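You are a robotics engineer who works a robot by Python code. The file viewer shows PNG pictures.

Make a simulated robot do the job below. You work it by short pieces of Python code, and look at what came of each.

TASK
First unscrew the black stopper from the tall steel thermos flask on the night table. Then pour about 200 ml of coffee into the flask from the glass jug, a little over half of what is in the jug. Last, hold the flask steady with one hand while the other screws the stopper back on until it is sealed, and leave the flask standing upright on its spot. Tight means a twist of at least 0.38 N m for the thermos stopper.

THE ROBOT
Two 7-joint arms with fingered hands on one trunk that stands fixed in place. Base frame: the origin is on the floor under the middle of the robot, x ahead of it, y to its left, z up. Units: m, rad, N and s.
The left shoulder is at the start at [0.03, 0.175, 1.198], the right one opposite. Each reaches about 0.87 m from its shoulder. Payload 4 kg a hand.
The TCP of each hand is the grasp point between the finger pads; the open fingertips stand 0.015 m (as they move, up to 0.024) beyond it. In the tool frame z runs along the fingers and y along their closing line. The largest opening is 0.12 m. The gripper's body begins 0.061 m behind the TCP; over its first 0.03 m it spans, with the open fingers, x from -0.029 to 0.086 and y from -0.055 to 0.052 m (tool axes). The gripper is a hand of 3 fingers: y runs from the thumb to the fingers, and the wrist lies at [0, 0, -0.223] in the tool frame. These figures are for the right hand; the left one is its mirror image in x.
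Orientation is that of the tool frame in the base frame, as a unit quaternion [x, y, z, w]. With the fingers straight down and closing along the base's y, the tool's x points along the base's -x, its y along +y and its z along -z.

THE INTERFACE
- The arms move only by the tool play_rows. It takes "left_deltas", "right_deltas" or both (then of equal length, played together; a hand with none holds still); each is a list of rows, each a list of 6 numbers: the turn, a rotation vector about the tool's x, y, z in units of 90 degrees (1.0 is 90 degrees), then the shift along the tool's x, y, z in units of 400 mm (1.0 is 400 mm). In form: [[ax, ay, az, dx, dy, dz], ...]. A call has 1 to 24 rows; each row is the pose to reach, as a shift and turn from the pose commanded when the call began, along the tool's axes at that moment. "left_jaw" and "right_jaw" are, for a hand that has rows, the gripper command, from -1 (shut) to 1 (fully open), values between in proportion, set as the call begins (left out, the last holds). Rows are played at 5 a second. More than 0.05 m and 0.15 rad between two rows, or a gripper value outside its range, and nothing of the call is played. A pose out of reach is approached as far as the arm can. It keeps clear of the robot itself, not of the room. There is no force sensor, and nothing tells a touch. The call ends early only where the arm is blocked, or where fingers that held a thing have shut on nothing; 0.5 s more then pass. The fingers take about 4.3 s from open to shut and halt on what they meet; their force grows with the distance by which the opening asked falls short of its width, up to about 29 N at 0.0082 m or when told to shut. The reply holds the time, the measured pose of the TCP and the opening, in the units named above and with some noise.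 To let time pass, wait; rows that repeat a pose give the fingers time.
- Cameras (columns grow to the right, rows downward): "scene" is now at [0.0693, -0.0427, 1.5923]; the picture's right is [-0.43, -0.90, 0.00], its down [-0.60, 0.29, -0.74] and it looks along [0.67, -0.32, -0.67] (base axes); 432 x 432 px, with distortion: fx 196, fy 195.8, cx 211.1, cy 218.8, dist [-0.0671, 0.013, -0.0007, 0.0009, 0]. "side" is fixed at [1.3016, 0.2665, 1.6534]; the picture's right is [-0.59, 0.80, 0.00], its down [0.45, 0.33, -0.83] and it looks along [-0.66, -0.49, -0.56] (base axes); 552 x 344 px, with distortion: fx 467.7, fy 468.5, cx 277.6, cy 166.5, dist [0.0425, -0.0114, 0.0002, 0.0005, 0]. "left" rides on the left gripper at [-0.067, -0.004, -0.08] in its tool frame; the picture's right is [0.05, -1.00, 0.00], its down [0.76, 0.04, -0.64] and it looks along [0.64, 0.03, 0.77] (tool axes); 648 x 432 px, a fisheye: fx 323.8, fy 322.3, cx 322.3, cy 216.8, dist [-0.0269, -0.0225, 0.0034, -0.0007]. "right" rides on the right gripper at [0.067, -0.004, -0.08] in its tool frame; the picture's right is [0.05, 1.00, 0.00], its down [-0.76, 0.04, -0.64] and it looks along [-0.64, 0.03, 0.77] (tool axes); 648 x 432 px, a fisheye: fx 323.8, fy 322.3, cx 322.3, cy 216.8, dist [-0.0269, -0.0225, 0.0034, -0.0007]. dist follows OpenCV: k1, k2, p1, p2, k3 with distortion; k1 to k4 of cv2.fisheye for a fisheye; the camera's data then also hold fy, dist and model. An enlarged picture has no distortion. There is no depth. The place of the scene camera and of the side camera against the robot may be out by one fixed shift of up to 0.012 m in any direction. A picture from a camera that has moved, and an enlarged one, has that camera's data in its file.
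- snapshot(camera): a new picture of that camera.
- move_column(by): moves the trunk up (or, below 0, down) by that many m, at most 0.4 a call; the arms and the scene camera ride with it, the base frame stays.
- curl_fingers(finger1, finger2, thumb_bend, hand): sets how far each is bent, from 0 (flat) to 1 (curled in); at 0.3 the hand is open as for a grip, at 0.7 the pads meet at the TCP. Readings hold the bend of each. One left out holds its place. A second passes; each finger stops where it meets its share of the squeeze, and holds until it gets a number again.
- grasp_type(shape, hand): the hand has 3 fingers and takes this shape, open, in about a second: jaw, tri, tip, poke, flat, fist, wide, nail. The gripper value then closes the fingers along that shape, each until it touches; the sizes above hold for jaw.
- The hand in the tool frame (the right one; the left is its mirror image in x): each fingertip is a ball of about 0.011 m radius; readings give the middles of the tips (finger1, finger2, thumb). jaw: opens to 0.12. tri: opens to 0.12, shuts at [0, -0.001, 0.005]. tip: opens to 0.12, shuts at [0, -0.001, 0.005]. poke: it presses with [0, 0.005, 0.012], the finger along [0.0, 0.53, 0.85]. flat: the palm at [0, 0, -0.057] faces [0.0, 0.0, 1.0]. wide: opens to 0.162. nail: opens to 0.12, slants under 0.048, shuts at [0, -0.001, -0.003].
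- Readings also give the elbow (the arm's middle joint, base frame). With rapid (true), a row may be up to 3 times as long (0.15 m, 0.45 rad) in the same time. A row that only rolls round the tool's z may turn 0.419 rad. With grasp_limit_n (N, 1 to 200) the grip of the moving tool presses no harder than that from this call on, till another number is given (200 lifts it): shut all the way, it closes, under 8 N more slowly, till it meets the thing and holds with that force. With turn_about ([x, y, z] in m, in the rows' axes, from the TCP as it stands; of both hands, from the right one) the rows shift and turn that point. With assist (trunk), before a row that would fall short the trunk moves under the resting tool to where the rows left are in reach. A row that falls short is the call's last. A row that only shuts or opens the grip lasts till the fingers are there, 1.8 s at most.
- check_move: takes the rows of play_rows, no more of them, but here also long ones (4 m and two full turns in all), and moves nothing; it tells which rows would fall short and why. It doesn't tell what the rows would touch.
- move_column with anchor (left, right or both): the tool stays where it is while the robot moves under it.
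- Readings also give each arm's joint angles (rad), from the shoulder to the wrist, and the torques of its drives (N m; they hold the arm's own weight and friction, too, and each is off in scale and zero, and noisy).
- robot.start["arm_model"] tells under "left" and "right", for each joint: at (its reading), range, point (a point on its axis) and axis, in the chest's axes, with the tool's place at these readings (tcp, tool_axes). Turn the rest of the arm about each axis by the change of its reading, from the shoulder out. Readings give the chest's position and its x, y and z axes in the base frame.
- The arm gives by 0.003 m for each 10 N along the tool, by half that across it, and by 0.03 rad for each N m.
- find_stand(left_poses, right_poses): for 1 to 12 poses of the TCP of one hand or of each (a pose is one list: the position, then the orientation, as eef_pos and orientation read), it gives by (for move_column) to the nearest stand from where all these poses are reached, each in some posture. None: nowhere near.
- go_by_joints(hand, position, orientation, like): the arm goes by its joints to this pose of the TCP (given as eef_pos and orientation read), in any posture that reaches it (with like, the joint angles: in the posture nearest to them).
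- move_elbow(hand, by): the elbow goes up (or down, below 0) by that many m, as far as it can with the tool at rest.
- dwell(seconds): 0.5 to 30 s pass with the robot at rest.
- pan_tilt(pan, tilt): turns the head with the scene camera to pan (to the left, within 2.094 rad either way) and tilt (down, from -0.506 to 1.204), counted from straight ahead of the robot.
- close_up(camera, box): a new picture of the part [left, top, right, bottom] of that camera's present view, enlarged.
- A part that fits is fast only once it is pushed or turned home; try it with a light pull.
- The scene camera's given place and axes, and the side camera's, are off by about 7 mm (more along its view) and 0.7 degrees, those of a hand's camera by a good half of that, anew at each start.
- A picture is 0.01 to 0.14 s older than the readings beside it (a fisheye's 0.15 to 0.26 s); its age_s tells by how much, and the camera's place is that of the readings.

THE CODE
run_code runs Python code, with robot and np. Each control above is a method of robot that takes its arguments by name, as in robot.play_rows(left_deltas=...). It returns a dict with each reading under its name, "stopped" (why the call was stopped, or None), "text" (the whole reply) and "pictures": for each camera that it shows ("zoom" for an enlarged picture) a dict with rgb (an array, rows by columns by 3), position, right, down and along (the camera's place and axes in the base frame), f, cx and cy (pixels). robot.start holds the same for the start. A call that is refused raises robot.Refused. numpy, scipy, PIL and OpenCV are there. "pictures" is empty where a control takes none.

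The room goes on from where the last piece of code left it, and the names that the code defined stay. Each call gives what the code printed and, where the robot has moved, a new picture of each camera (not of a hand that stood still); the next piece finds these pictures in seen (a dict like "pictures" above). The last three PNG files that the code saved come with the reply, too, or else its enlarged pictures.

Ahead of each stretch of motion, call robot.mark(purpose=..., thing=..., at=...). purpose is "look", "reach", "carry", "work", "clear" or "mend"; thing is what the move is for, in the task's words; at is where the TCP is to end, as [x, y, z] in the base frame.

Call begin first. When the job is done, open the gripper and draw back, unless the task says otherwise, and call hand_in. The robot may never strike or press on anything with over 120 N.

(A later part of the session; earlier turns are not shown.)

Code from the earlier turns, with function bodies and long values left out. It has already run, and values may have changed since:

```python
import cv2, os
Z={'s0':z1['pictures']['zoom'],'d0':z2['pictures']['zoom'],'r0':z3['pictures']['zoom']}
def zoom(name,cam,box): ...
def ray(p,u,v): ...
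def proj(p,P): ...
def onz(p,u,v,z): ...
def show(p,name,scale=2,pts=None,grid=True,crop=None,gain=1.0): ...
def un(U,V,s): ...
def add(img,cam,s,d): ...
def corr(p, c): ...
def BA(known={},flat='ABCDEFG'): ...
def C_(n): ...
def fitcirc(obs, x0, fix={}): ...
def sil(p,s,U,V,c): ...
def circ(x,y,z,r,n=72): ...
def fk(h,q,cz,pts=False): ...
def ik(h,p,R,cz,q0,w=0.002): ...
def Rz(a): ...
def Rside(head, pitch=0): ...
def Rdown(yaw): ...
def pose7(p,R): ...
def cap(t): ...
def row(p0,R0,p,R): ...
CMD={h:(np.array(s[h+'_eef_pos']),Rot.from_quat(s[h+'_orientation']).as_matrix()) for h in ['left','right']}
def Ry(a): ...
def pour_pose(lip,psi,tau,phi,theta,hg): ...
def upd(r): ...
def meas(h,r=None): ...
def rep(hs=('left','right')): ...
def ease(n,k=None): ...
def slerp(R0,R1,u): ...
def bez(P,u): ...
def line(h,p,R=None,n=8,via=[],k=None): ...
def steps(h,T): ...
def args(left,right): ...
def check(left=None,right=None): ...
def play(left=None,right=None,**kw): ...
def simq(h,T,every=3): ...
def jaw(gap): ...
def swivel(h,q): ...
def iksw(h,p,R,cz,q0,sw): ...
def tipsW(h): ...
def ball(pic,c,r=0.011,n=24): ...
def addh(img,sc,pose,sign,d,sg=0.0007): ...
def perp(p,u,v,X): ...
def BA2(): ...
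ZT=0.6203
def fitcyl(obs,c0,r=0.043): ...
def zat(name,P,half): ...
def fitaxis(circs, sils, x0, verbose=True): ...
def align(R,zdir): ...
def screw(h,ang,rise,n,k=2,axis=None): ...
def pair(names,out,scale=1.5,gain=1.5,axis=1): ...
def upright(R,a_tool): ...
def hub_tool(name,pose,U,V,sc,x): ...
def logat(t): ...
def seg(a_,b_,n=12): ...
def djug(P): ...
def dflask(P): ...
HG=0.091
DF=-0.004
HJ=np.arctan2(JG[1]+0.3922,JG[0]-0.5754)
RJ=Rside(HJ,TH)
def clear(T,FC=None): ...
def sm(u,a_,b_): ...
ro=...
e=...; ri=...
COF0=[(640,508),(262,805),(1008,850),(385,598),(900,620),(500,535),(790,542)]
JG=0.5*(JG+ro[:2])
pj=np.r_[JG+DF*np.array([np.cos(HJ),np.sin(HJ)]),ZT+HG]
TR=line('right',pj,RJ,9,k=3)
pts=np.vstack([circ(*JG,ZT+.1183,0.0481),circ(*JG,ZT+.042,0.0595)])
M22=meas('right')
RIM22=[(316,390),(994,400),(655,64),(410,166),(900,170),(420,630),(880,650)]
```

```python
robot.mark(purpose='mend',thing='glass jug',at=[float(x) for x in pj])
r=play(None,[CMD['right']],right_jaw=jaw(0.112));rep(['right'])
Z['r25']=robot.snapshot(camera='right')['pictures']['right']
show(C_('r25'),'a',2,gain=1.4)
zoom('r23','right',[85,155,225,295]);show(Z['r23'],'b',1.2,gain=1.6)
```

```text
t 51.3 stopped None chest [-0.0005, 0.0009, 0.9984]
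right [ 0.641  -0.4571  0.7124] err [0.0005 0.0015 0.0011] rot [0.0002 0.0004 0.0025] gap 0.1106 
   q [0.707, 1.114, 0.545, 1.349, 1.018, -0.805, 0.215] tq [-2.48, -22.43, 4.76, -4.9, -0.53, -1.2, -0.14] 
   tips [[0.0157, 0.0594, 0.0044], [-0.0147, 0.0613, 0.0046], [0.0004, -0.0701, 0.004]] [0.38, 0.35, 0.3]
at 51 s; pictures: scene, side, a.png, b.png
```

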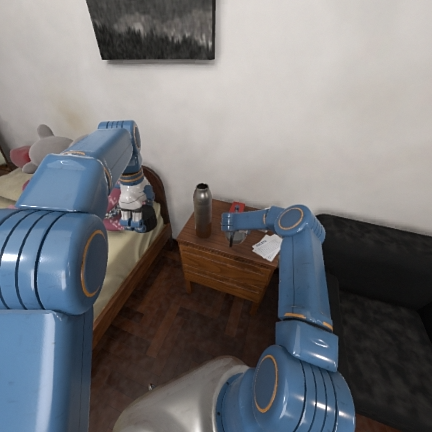

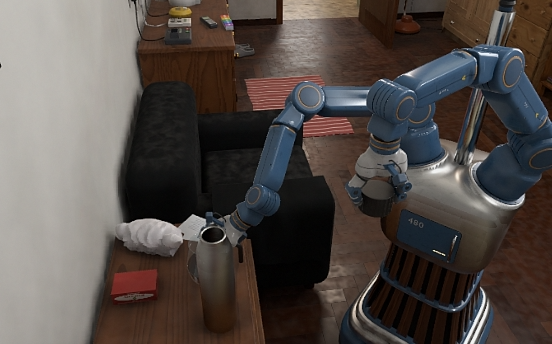

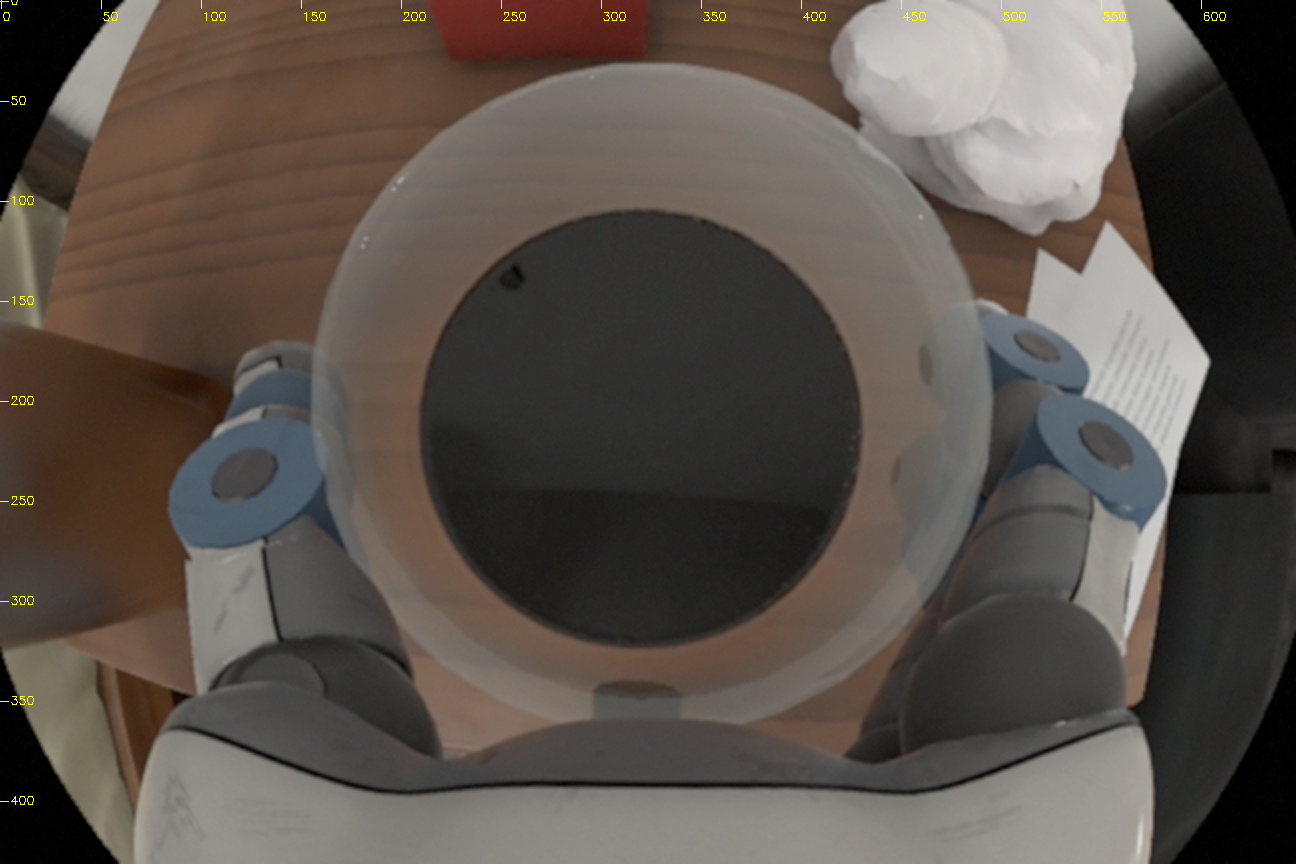

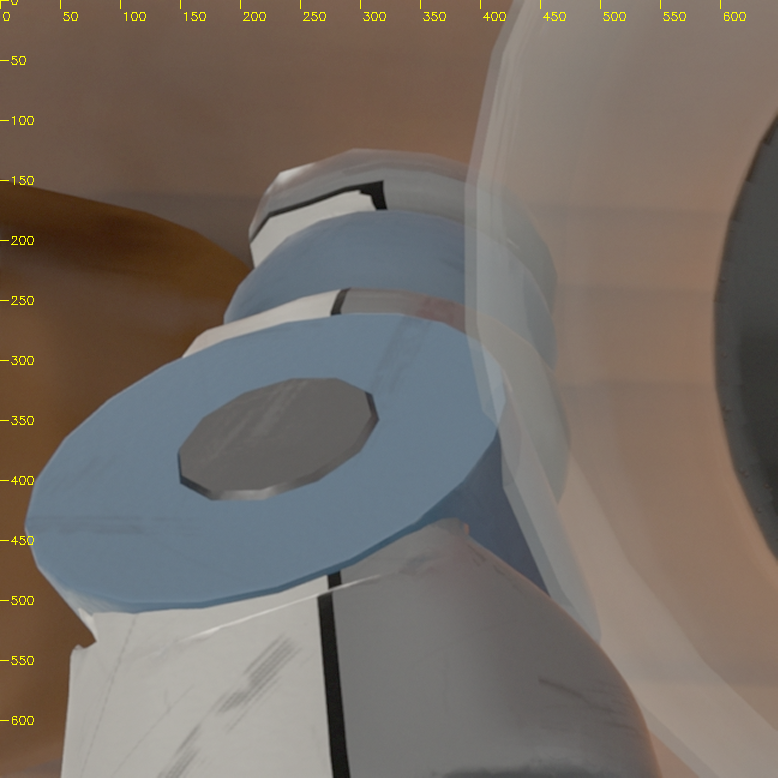

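```python
r=upd(robot.curl_fingers(thumb_bend=0.385,hand='right'));rep(['right'])
Z['r25']=robot.snapshot(camera='right')['pictures']['right']
show(C_('r25'),'a',2,gain=1.4)
zoom('r23','right',[70,155,210,295]);show(Z['r23'],'b',1.2,gain=1.6)
```

```text
t 52.4 stopped None chest [-0.0003, 0.0005, 0.9984]
right [ 0.6401 -0.4589  0.7107] err [-0.0004 -0.0003 -0.0006] rot [ 0.003   0.0033 -0.0015] gap 0.1239 
   q [0.709, 1.115, 0.543, 1.346, 1.019, -0.805, 0.215] tq [-4.48, -24.84, 7.64, -4.11, -1.01, -0.41, -0.05] 
   tips [[0.0157, 0.0594, 0.0044], [-0.0156, 0.0624, 0.0056], [-0.0003, -0.0792, -0.0026]] [0.38, 0.35, 0.33]
at 52 s; pictures: scene, right, side, a.png, b.png
```

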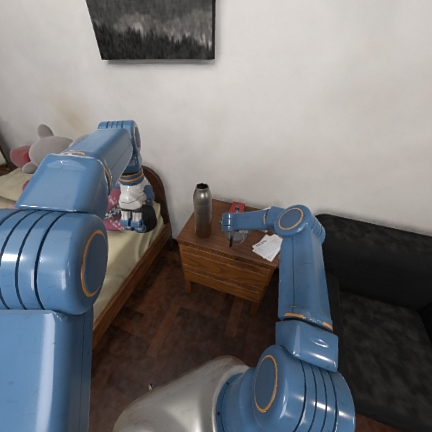

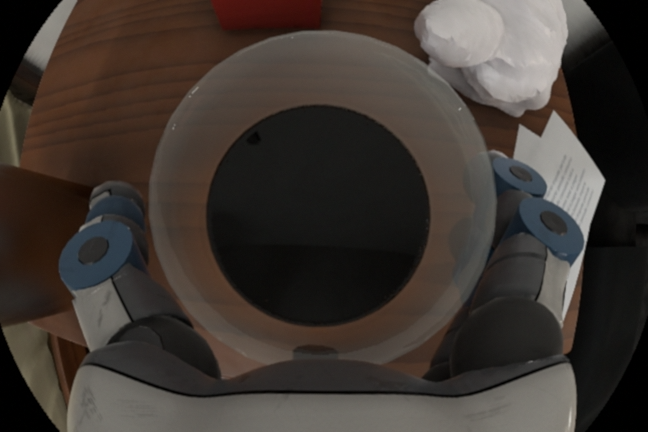

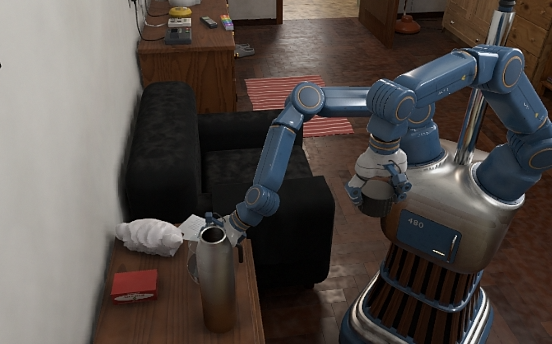

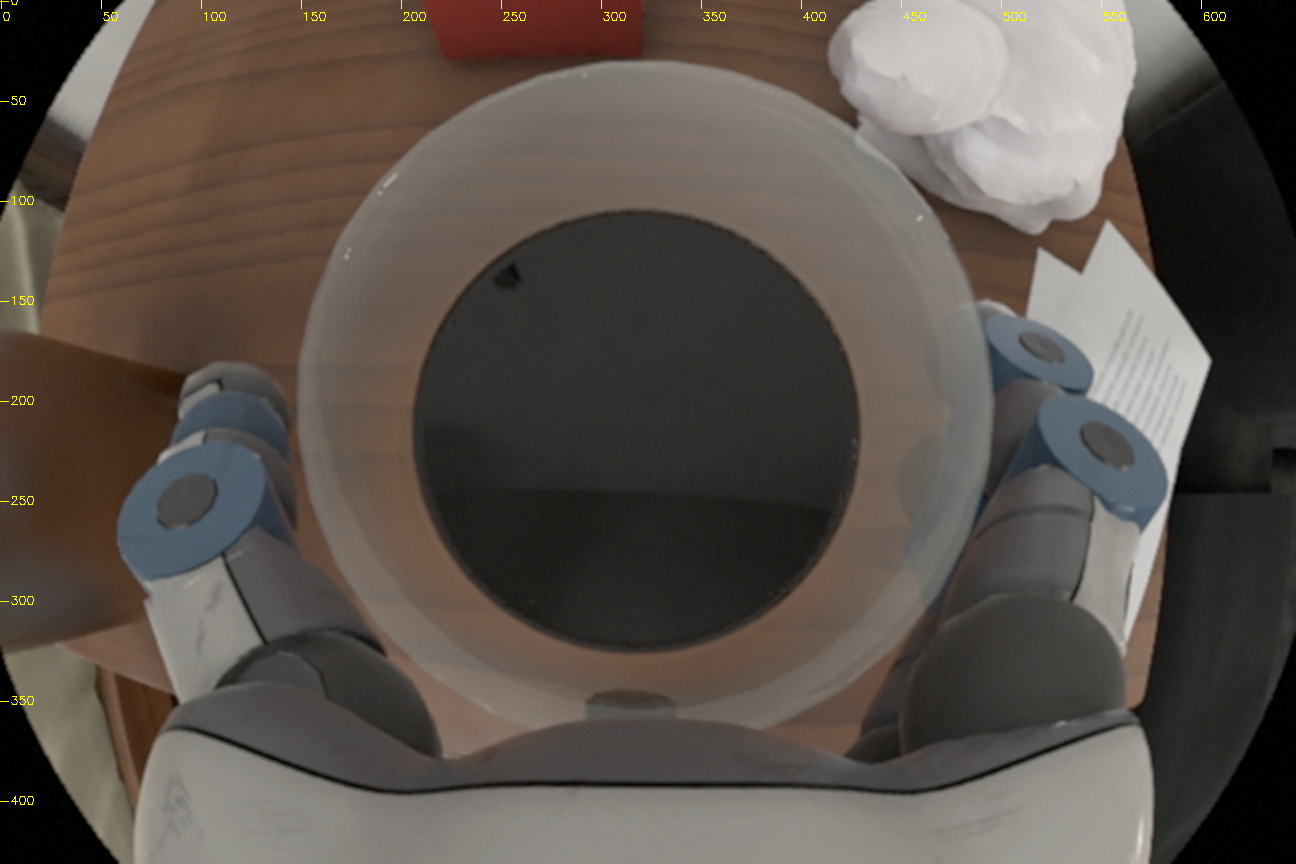

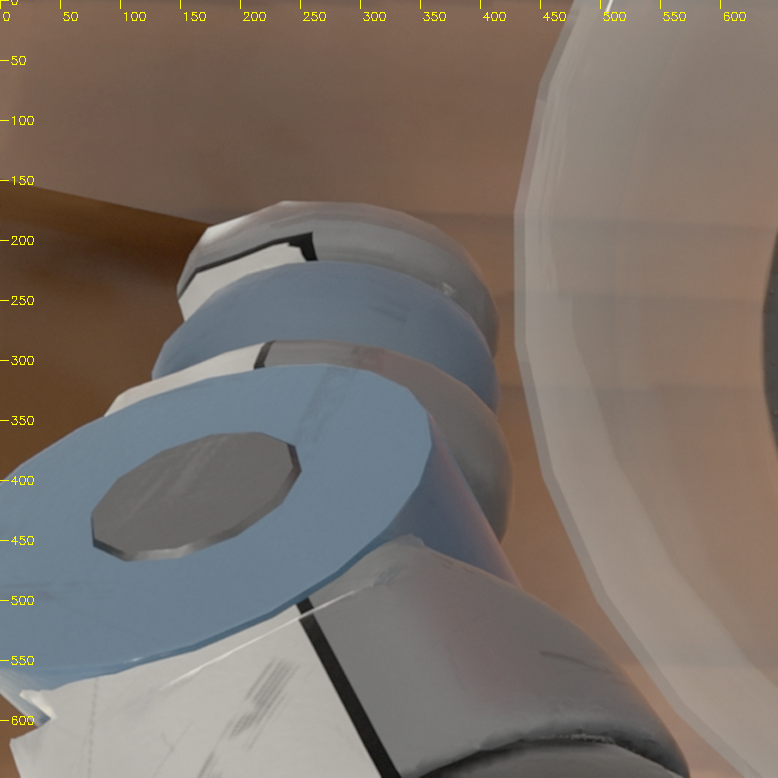

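```python
pj2=pj+RJ@np.array([0,-0.0015,-0.004])
robot.mark(purpose='mend',thing='glass jug',at=[float(x) for x in pj2])
r=play(None,[(pj2,RJ)]*2,right_jaw=jaw(0.107));rep(['right'])
Z['r25']=robot.snapshot(camera='right')['pictures']['right']
show(C_('r25'),'a',2,gain=1.4)
zoom('r23','right',[70,155,210,295]);show(Z['r23'],'b',1.2,gain=1.6)
```

```text
t 53.0 stopped None chest [-0.0003, 0.0005, 0.9984]
right [ 0.6402 -0.4547  0.7141] err [ 0.0006  0.0008 -0.0001] rot [ 0.003   0.0033 -0.0015] gap 0.1069 
   q [0.707, 1.107, 0.545, 1.36, 1.019, -0.813, 0.222] tq [-4.54, -24.76, 7.68, -4.2, -0.89, -0.41, -0.13] 
   tips [[0.0149, 0.0635, 0.005], [-0.0143, 0.0642, 0.0049], [-0.0007, -0.0674, 0.0027]] [0.35, 0.35, 0.35]
at 53 s; pictures: scene, right, side, a.png, b.png
```

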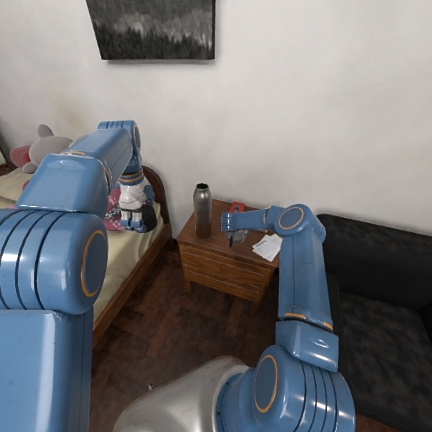

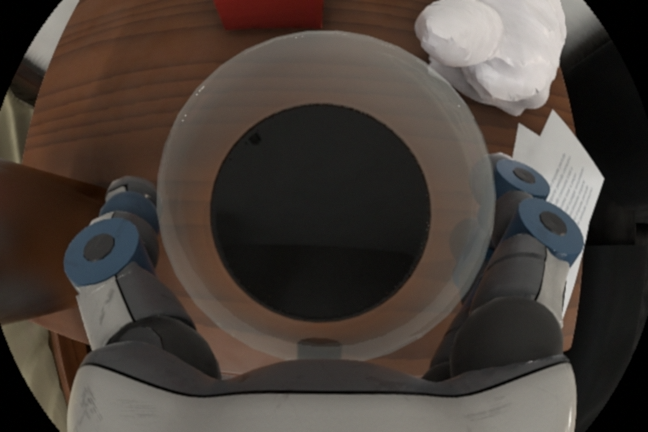

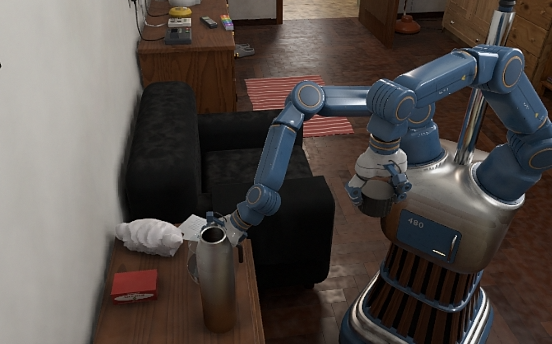

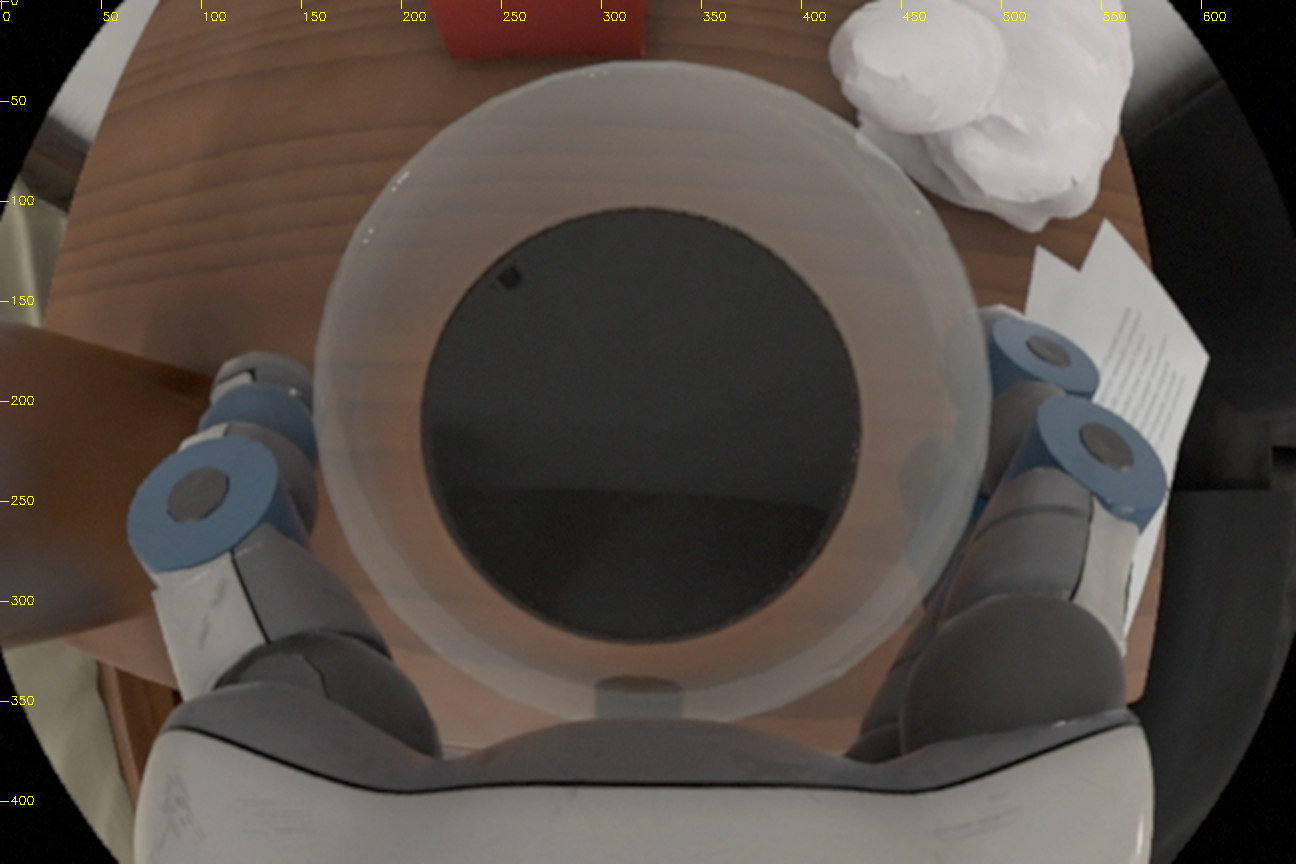

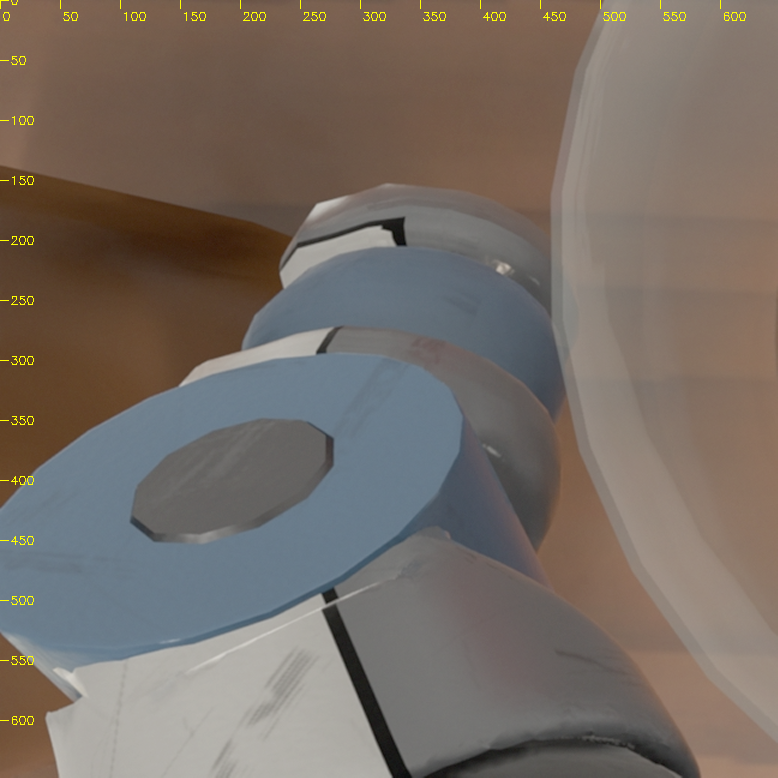

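```python
robot.mark(purpose='reach',thing='glass jug',at=[float(x) for x in pj2])
r=play(None,[CMD['right']],right_jaw=-1);rep(['right'])
Z['r26']=robot.snapshot(camera='right')['pictures']['right'];M26=meas('right')
show(C_('r26'),'a',2,gain=1.4)
zoom('r23','right',[80,155,220,295]);show(Z['r23'],'b',1.2,gain=1.6)
```

```text
t 54.4 stopped None chest [-0.0002, 0.0005, 0.9984]
right [ 0.6399 -0.4545  0.7135] err [ 0.0003  0.001  -0.0007] rot [ 0.0013  0.004  -0.0021] gap 0.0924 
   q [0.705, 1.107, 0.545, 1.358, 1.021, -0.813, 0.22] tq [-3.82, -24.28, 6.73, -4.64, -0.88, -0.86, -0.22] 
   tips [[0.0151, 0.0578, 0.0052], [-0.0165, 0.0601, 0.0053], [-0.0003, -0.0543, 0.0026]] [0.39, 0.37, 0.41]
at 54 s; pictures: scene, right, side, a.png, b.png
```

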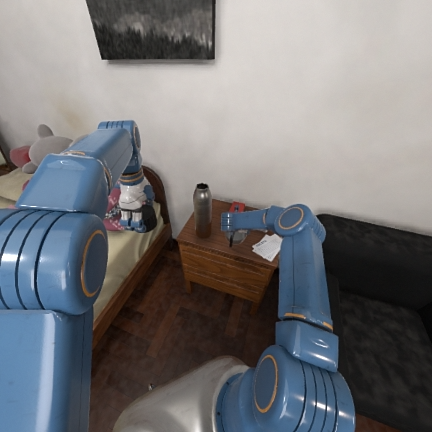

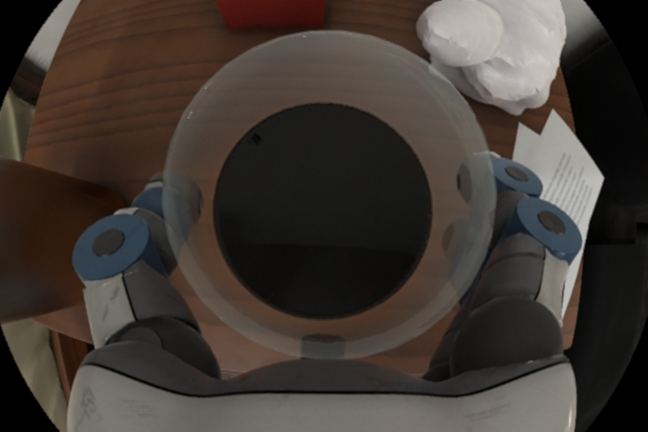

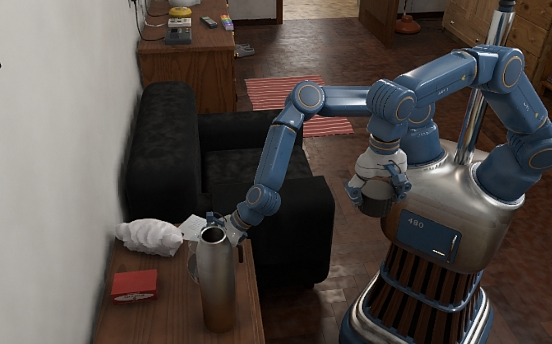

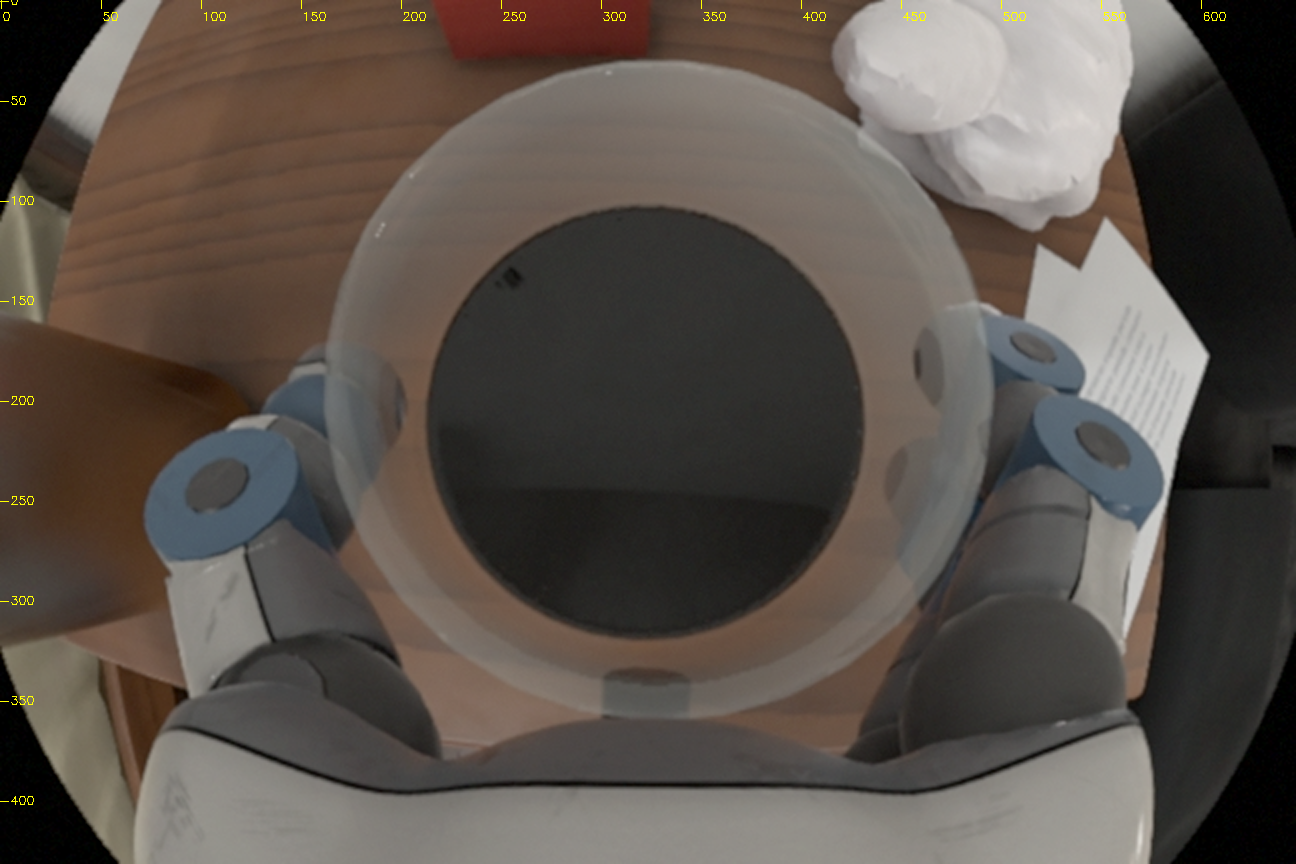

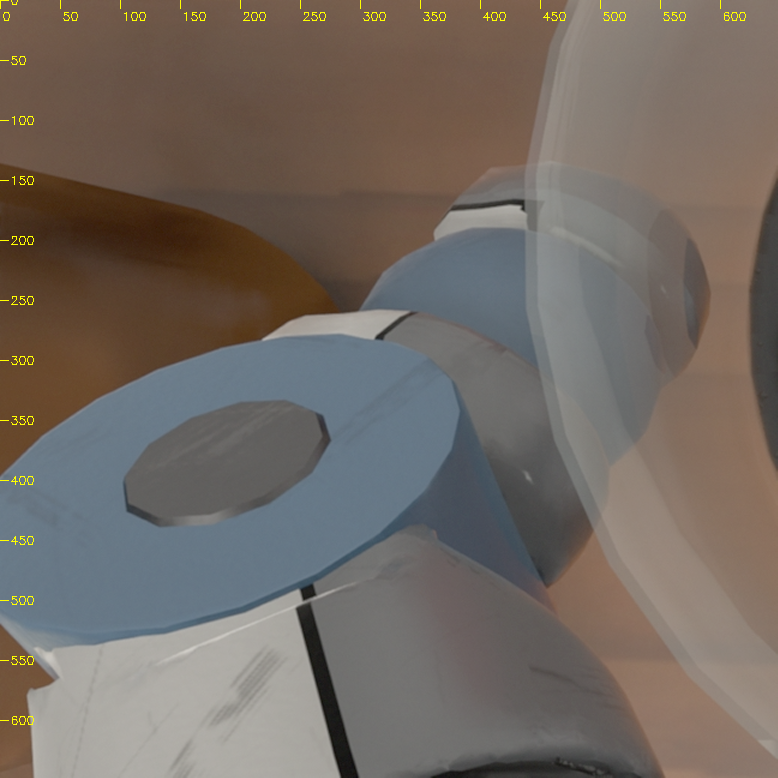

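```python
p0,R0=CMD['right']
TR=line('right',p0+[0,0,0.035],None,6,k=3)
robot.mark(purpose='carry',thing='glass jug',at=[float(x) for x in TR[-1][0]])
r=play(None,TR);rep(['right'])
Z['r27']=robot.snapshot(camera='right')['pictures']['right'];M27=meas('right')
show(C_('r27'),'a',2,gain=1.4)
show(zat('s27',np.r_[JG,0.72],25),'b',2,gain=1.3)
```

```text
t 55.9 stopped None chest [0.0008, -0.0014, 0.9978]
right [ 0.6384 -0.4543  0.7491] err [-0.0012  0.0012 -0.0001] rot [0.0023 0.0036 0.0003] gap 0.0921 
   q [0.702, 1.028, 0.56, 1.401, 1.093, -0.824, 0.175] tq [-5.45, -29.59, 9.94, -6.31, -1.93, -0.63, -0.17] 
   tips [[0.015, 0.0558, 0.0043], [-0.0165, 0.0601, 0.0053], [-0.0003, -0.0543, 0.0026]] [0.39, 0.37, 0.41]
at 56 s; pictures: scene, right, side, a.png, b.png
```

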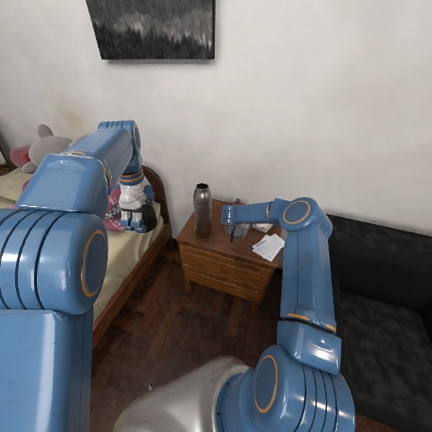

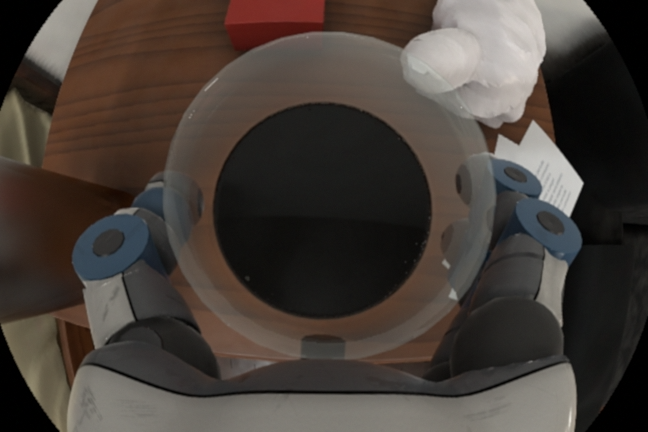

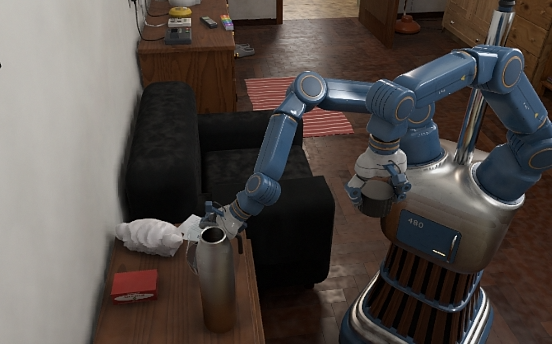

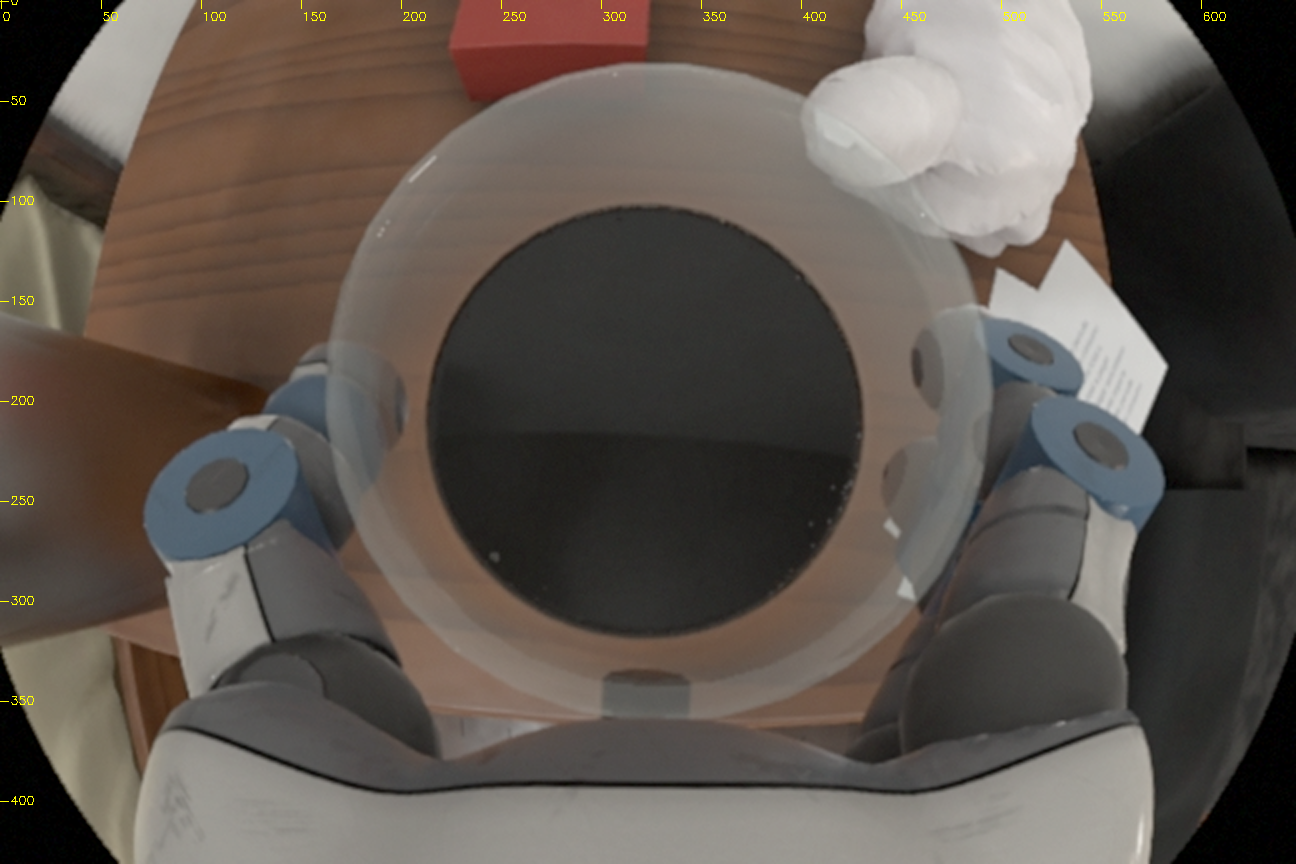

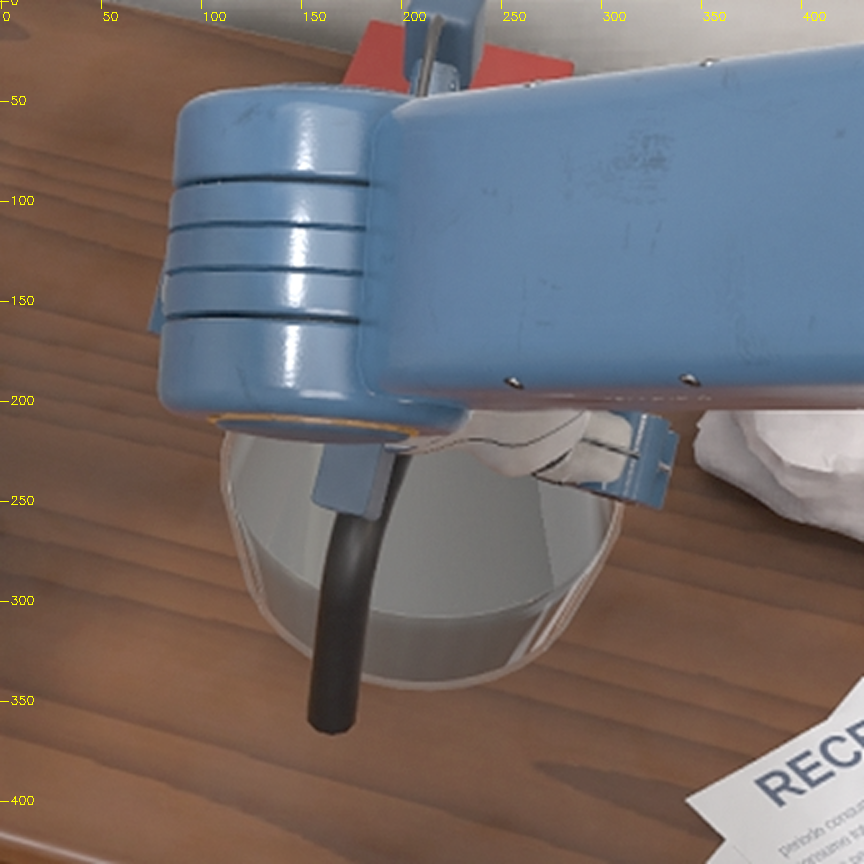

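```python
def jugfit_view(name,sc,rimpts):
    return fitcirc([(C_(name),sc,rimpts)],[.643,-.46,.7386,.048],{2:0.7386})[0]
c5=jugfit_view('r5',1.5,[(139,720),(691,765),(430,912),(395,563)]);print(c5)
c1=jugfit_view('r1',1.5,[(143,670),(659,700),(410,887),(390,480)]);print(c1)
def outline(pic,c,prof):
    d=np.r_[c[:2],0]-np.r_[pic['position'][:2],0];d/=np.linalg.norm(d);n=np.array([-d[1],d[0],0]);P=[]
    for (r0,h0),(r1,h1) in zip(prof[:-1],prof[1:]):
        for u in np.linspace(0,1,10):
            r_,h_=r0+u*(r1-r0),h0+u*(h1-h0);cc=np.r_[c[:2],ZT+h_];k=(r1-r0)/(h1-h0);v=cc-pic['position']
            cs=(k*v[2]-r_)/(v@d)
            if abs(cs)<1:
                for sg in(1,-1): P.append(cc+r_*(cs*d+sg*np.sqrt(1-cs*cs)*n))
    return np.array(P)
OUT=[(0.0500,0),(0.0595,0.0415),(0.0470,0.104),(0.0481,0.1183)];INN=[(0.0484,0.004),(0.057,0.0415),(0.0445,0.104),(0.0456,0.1183)]
def enh(p):
    q=dict(p);im=p['rgb'].astype(np.float32);b=cv2.GaussianBlur(im,(0,0),6);q['rgb']=np.clip(b*1.3+3*(cv2.GaussianBlur(im,(0,0),0.7)-b),0,255).astype(np.uint8);return q
show(enh(C_('r5')),'a',2,pts=np.vstack([outline(C_('r5'),c5,OUT),outline(C_('r5'),c5,INN),circ(*c5[:2],ZT,.05,40),circ(*c5[:2],ZT+.004,.0484,40),circ(*c5[:2],ZT+.0415,.0595,40)]))
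show(enh(C_('r1')),'b',2,pts=np.vstack([outline(C_('r1'),c1,OUT),outline(C_('r1'),c1,INN),circ(*c1[:2],ZT,.05,40),circ(*c1[:2],ZT+.004,.0484,40),circ(*c1[:2],ZT+.0415,.0595,40)]))
zoom('r28','right',[150,15,510,375]);show(enh(Z['r28']),'c',2)
```

```text
[ 0.6423 -0.4603  0.7386  0.0479]
[ 0.6445 -0.4601  0.7386  0.0481]
at 56 s; pictures: a.png, b.png, c.png
```

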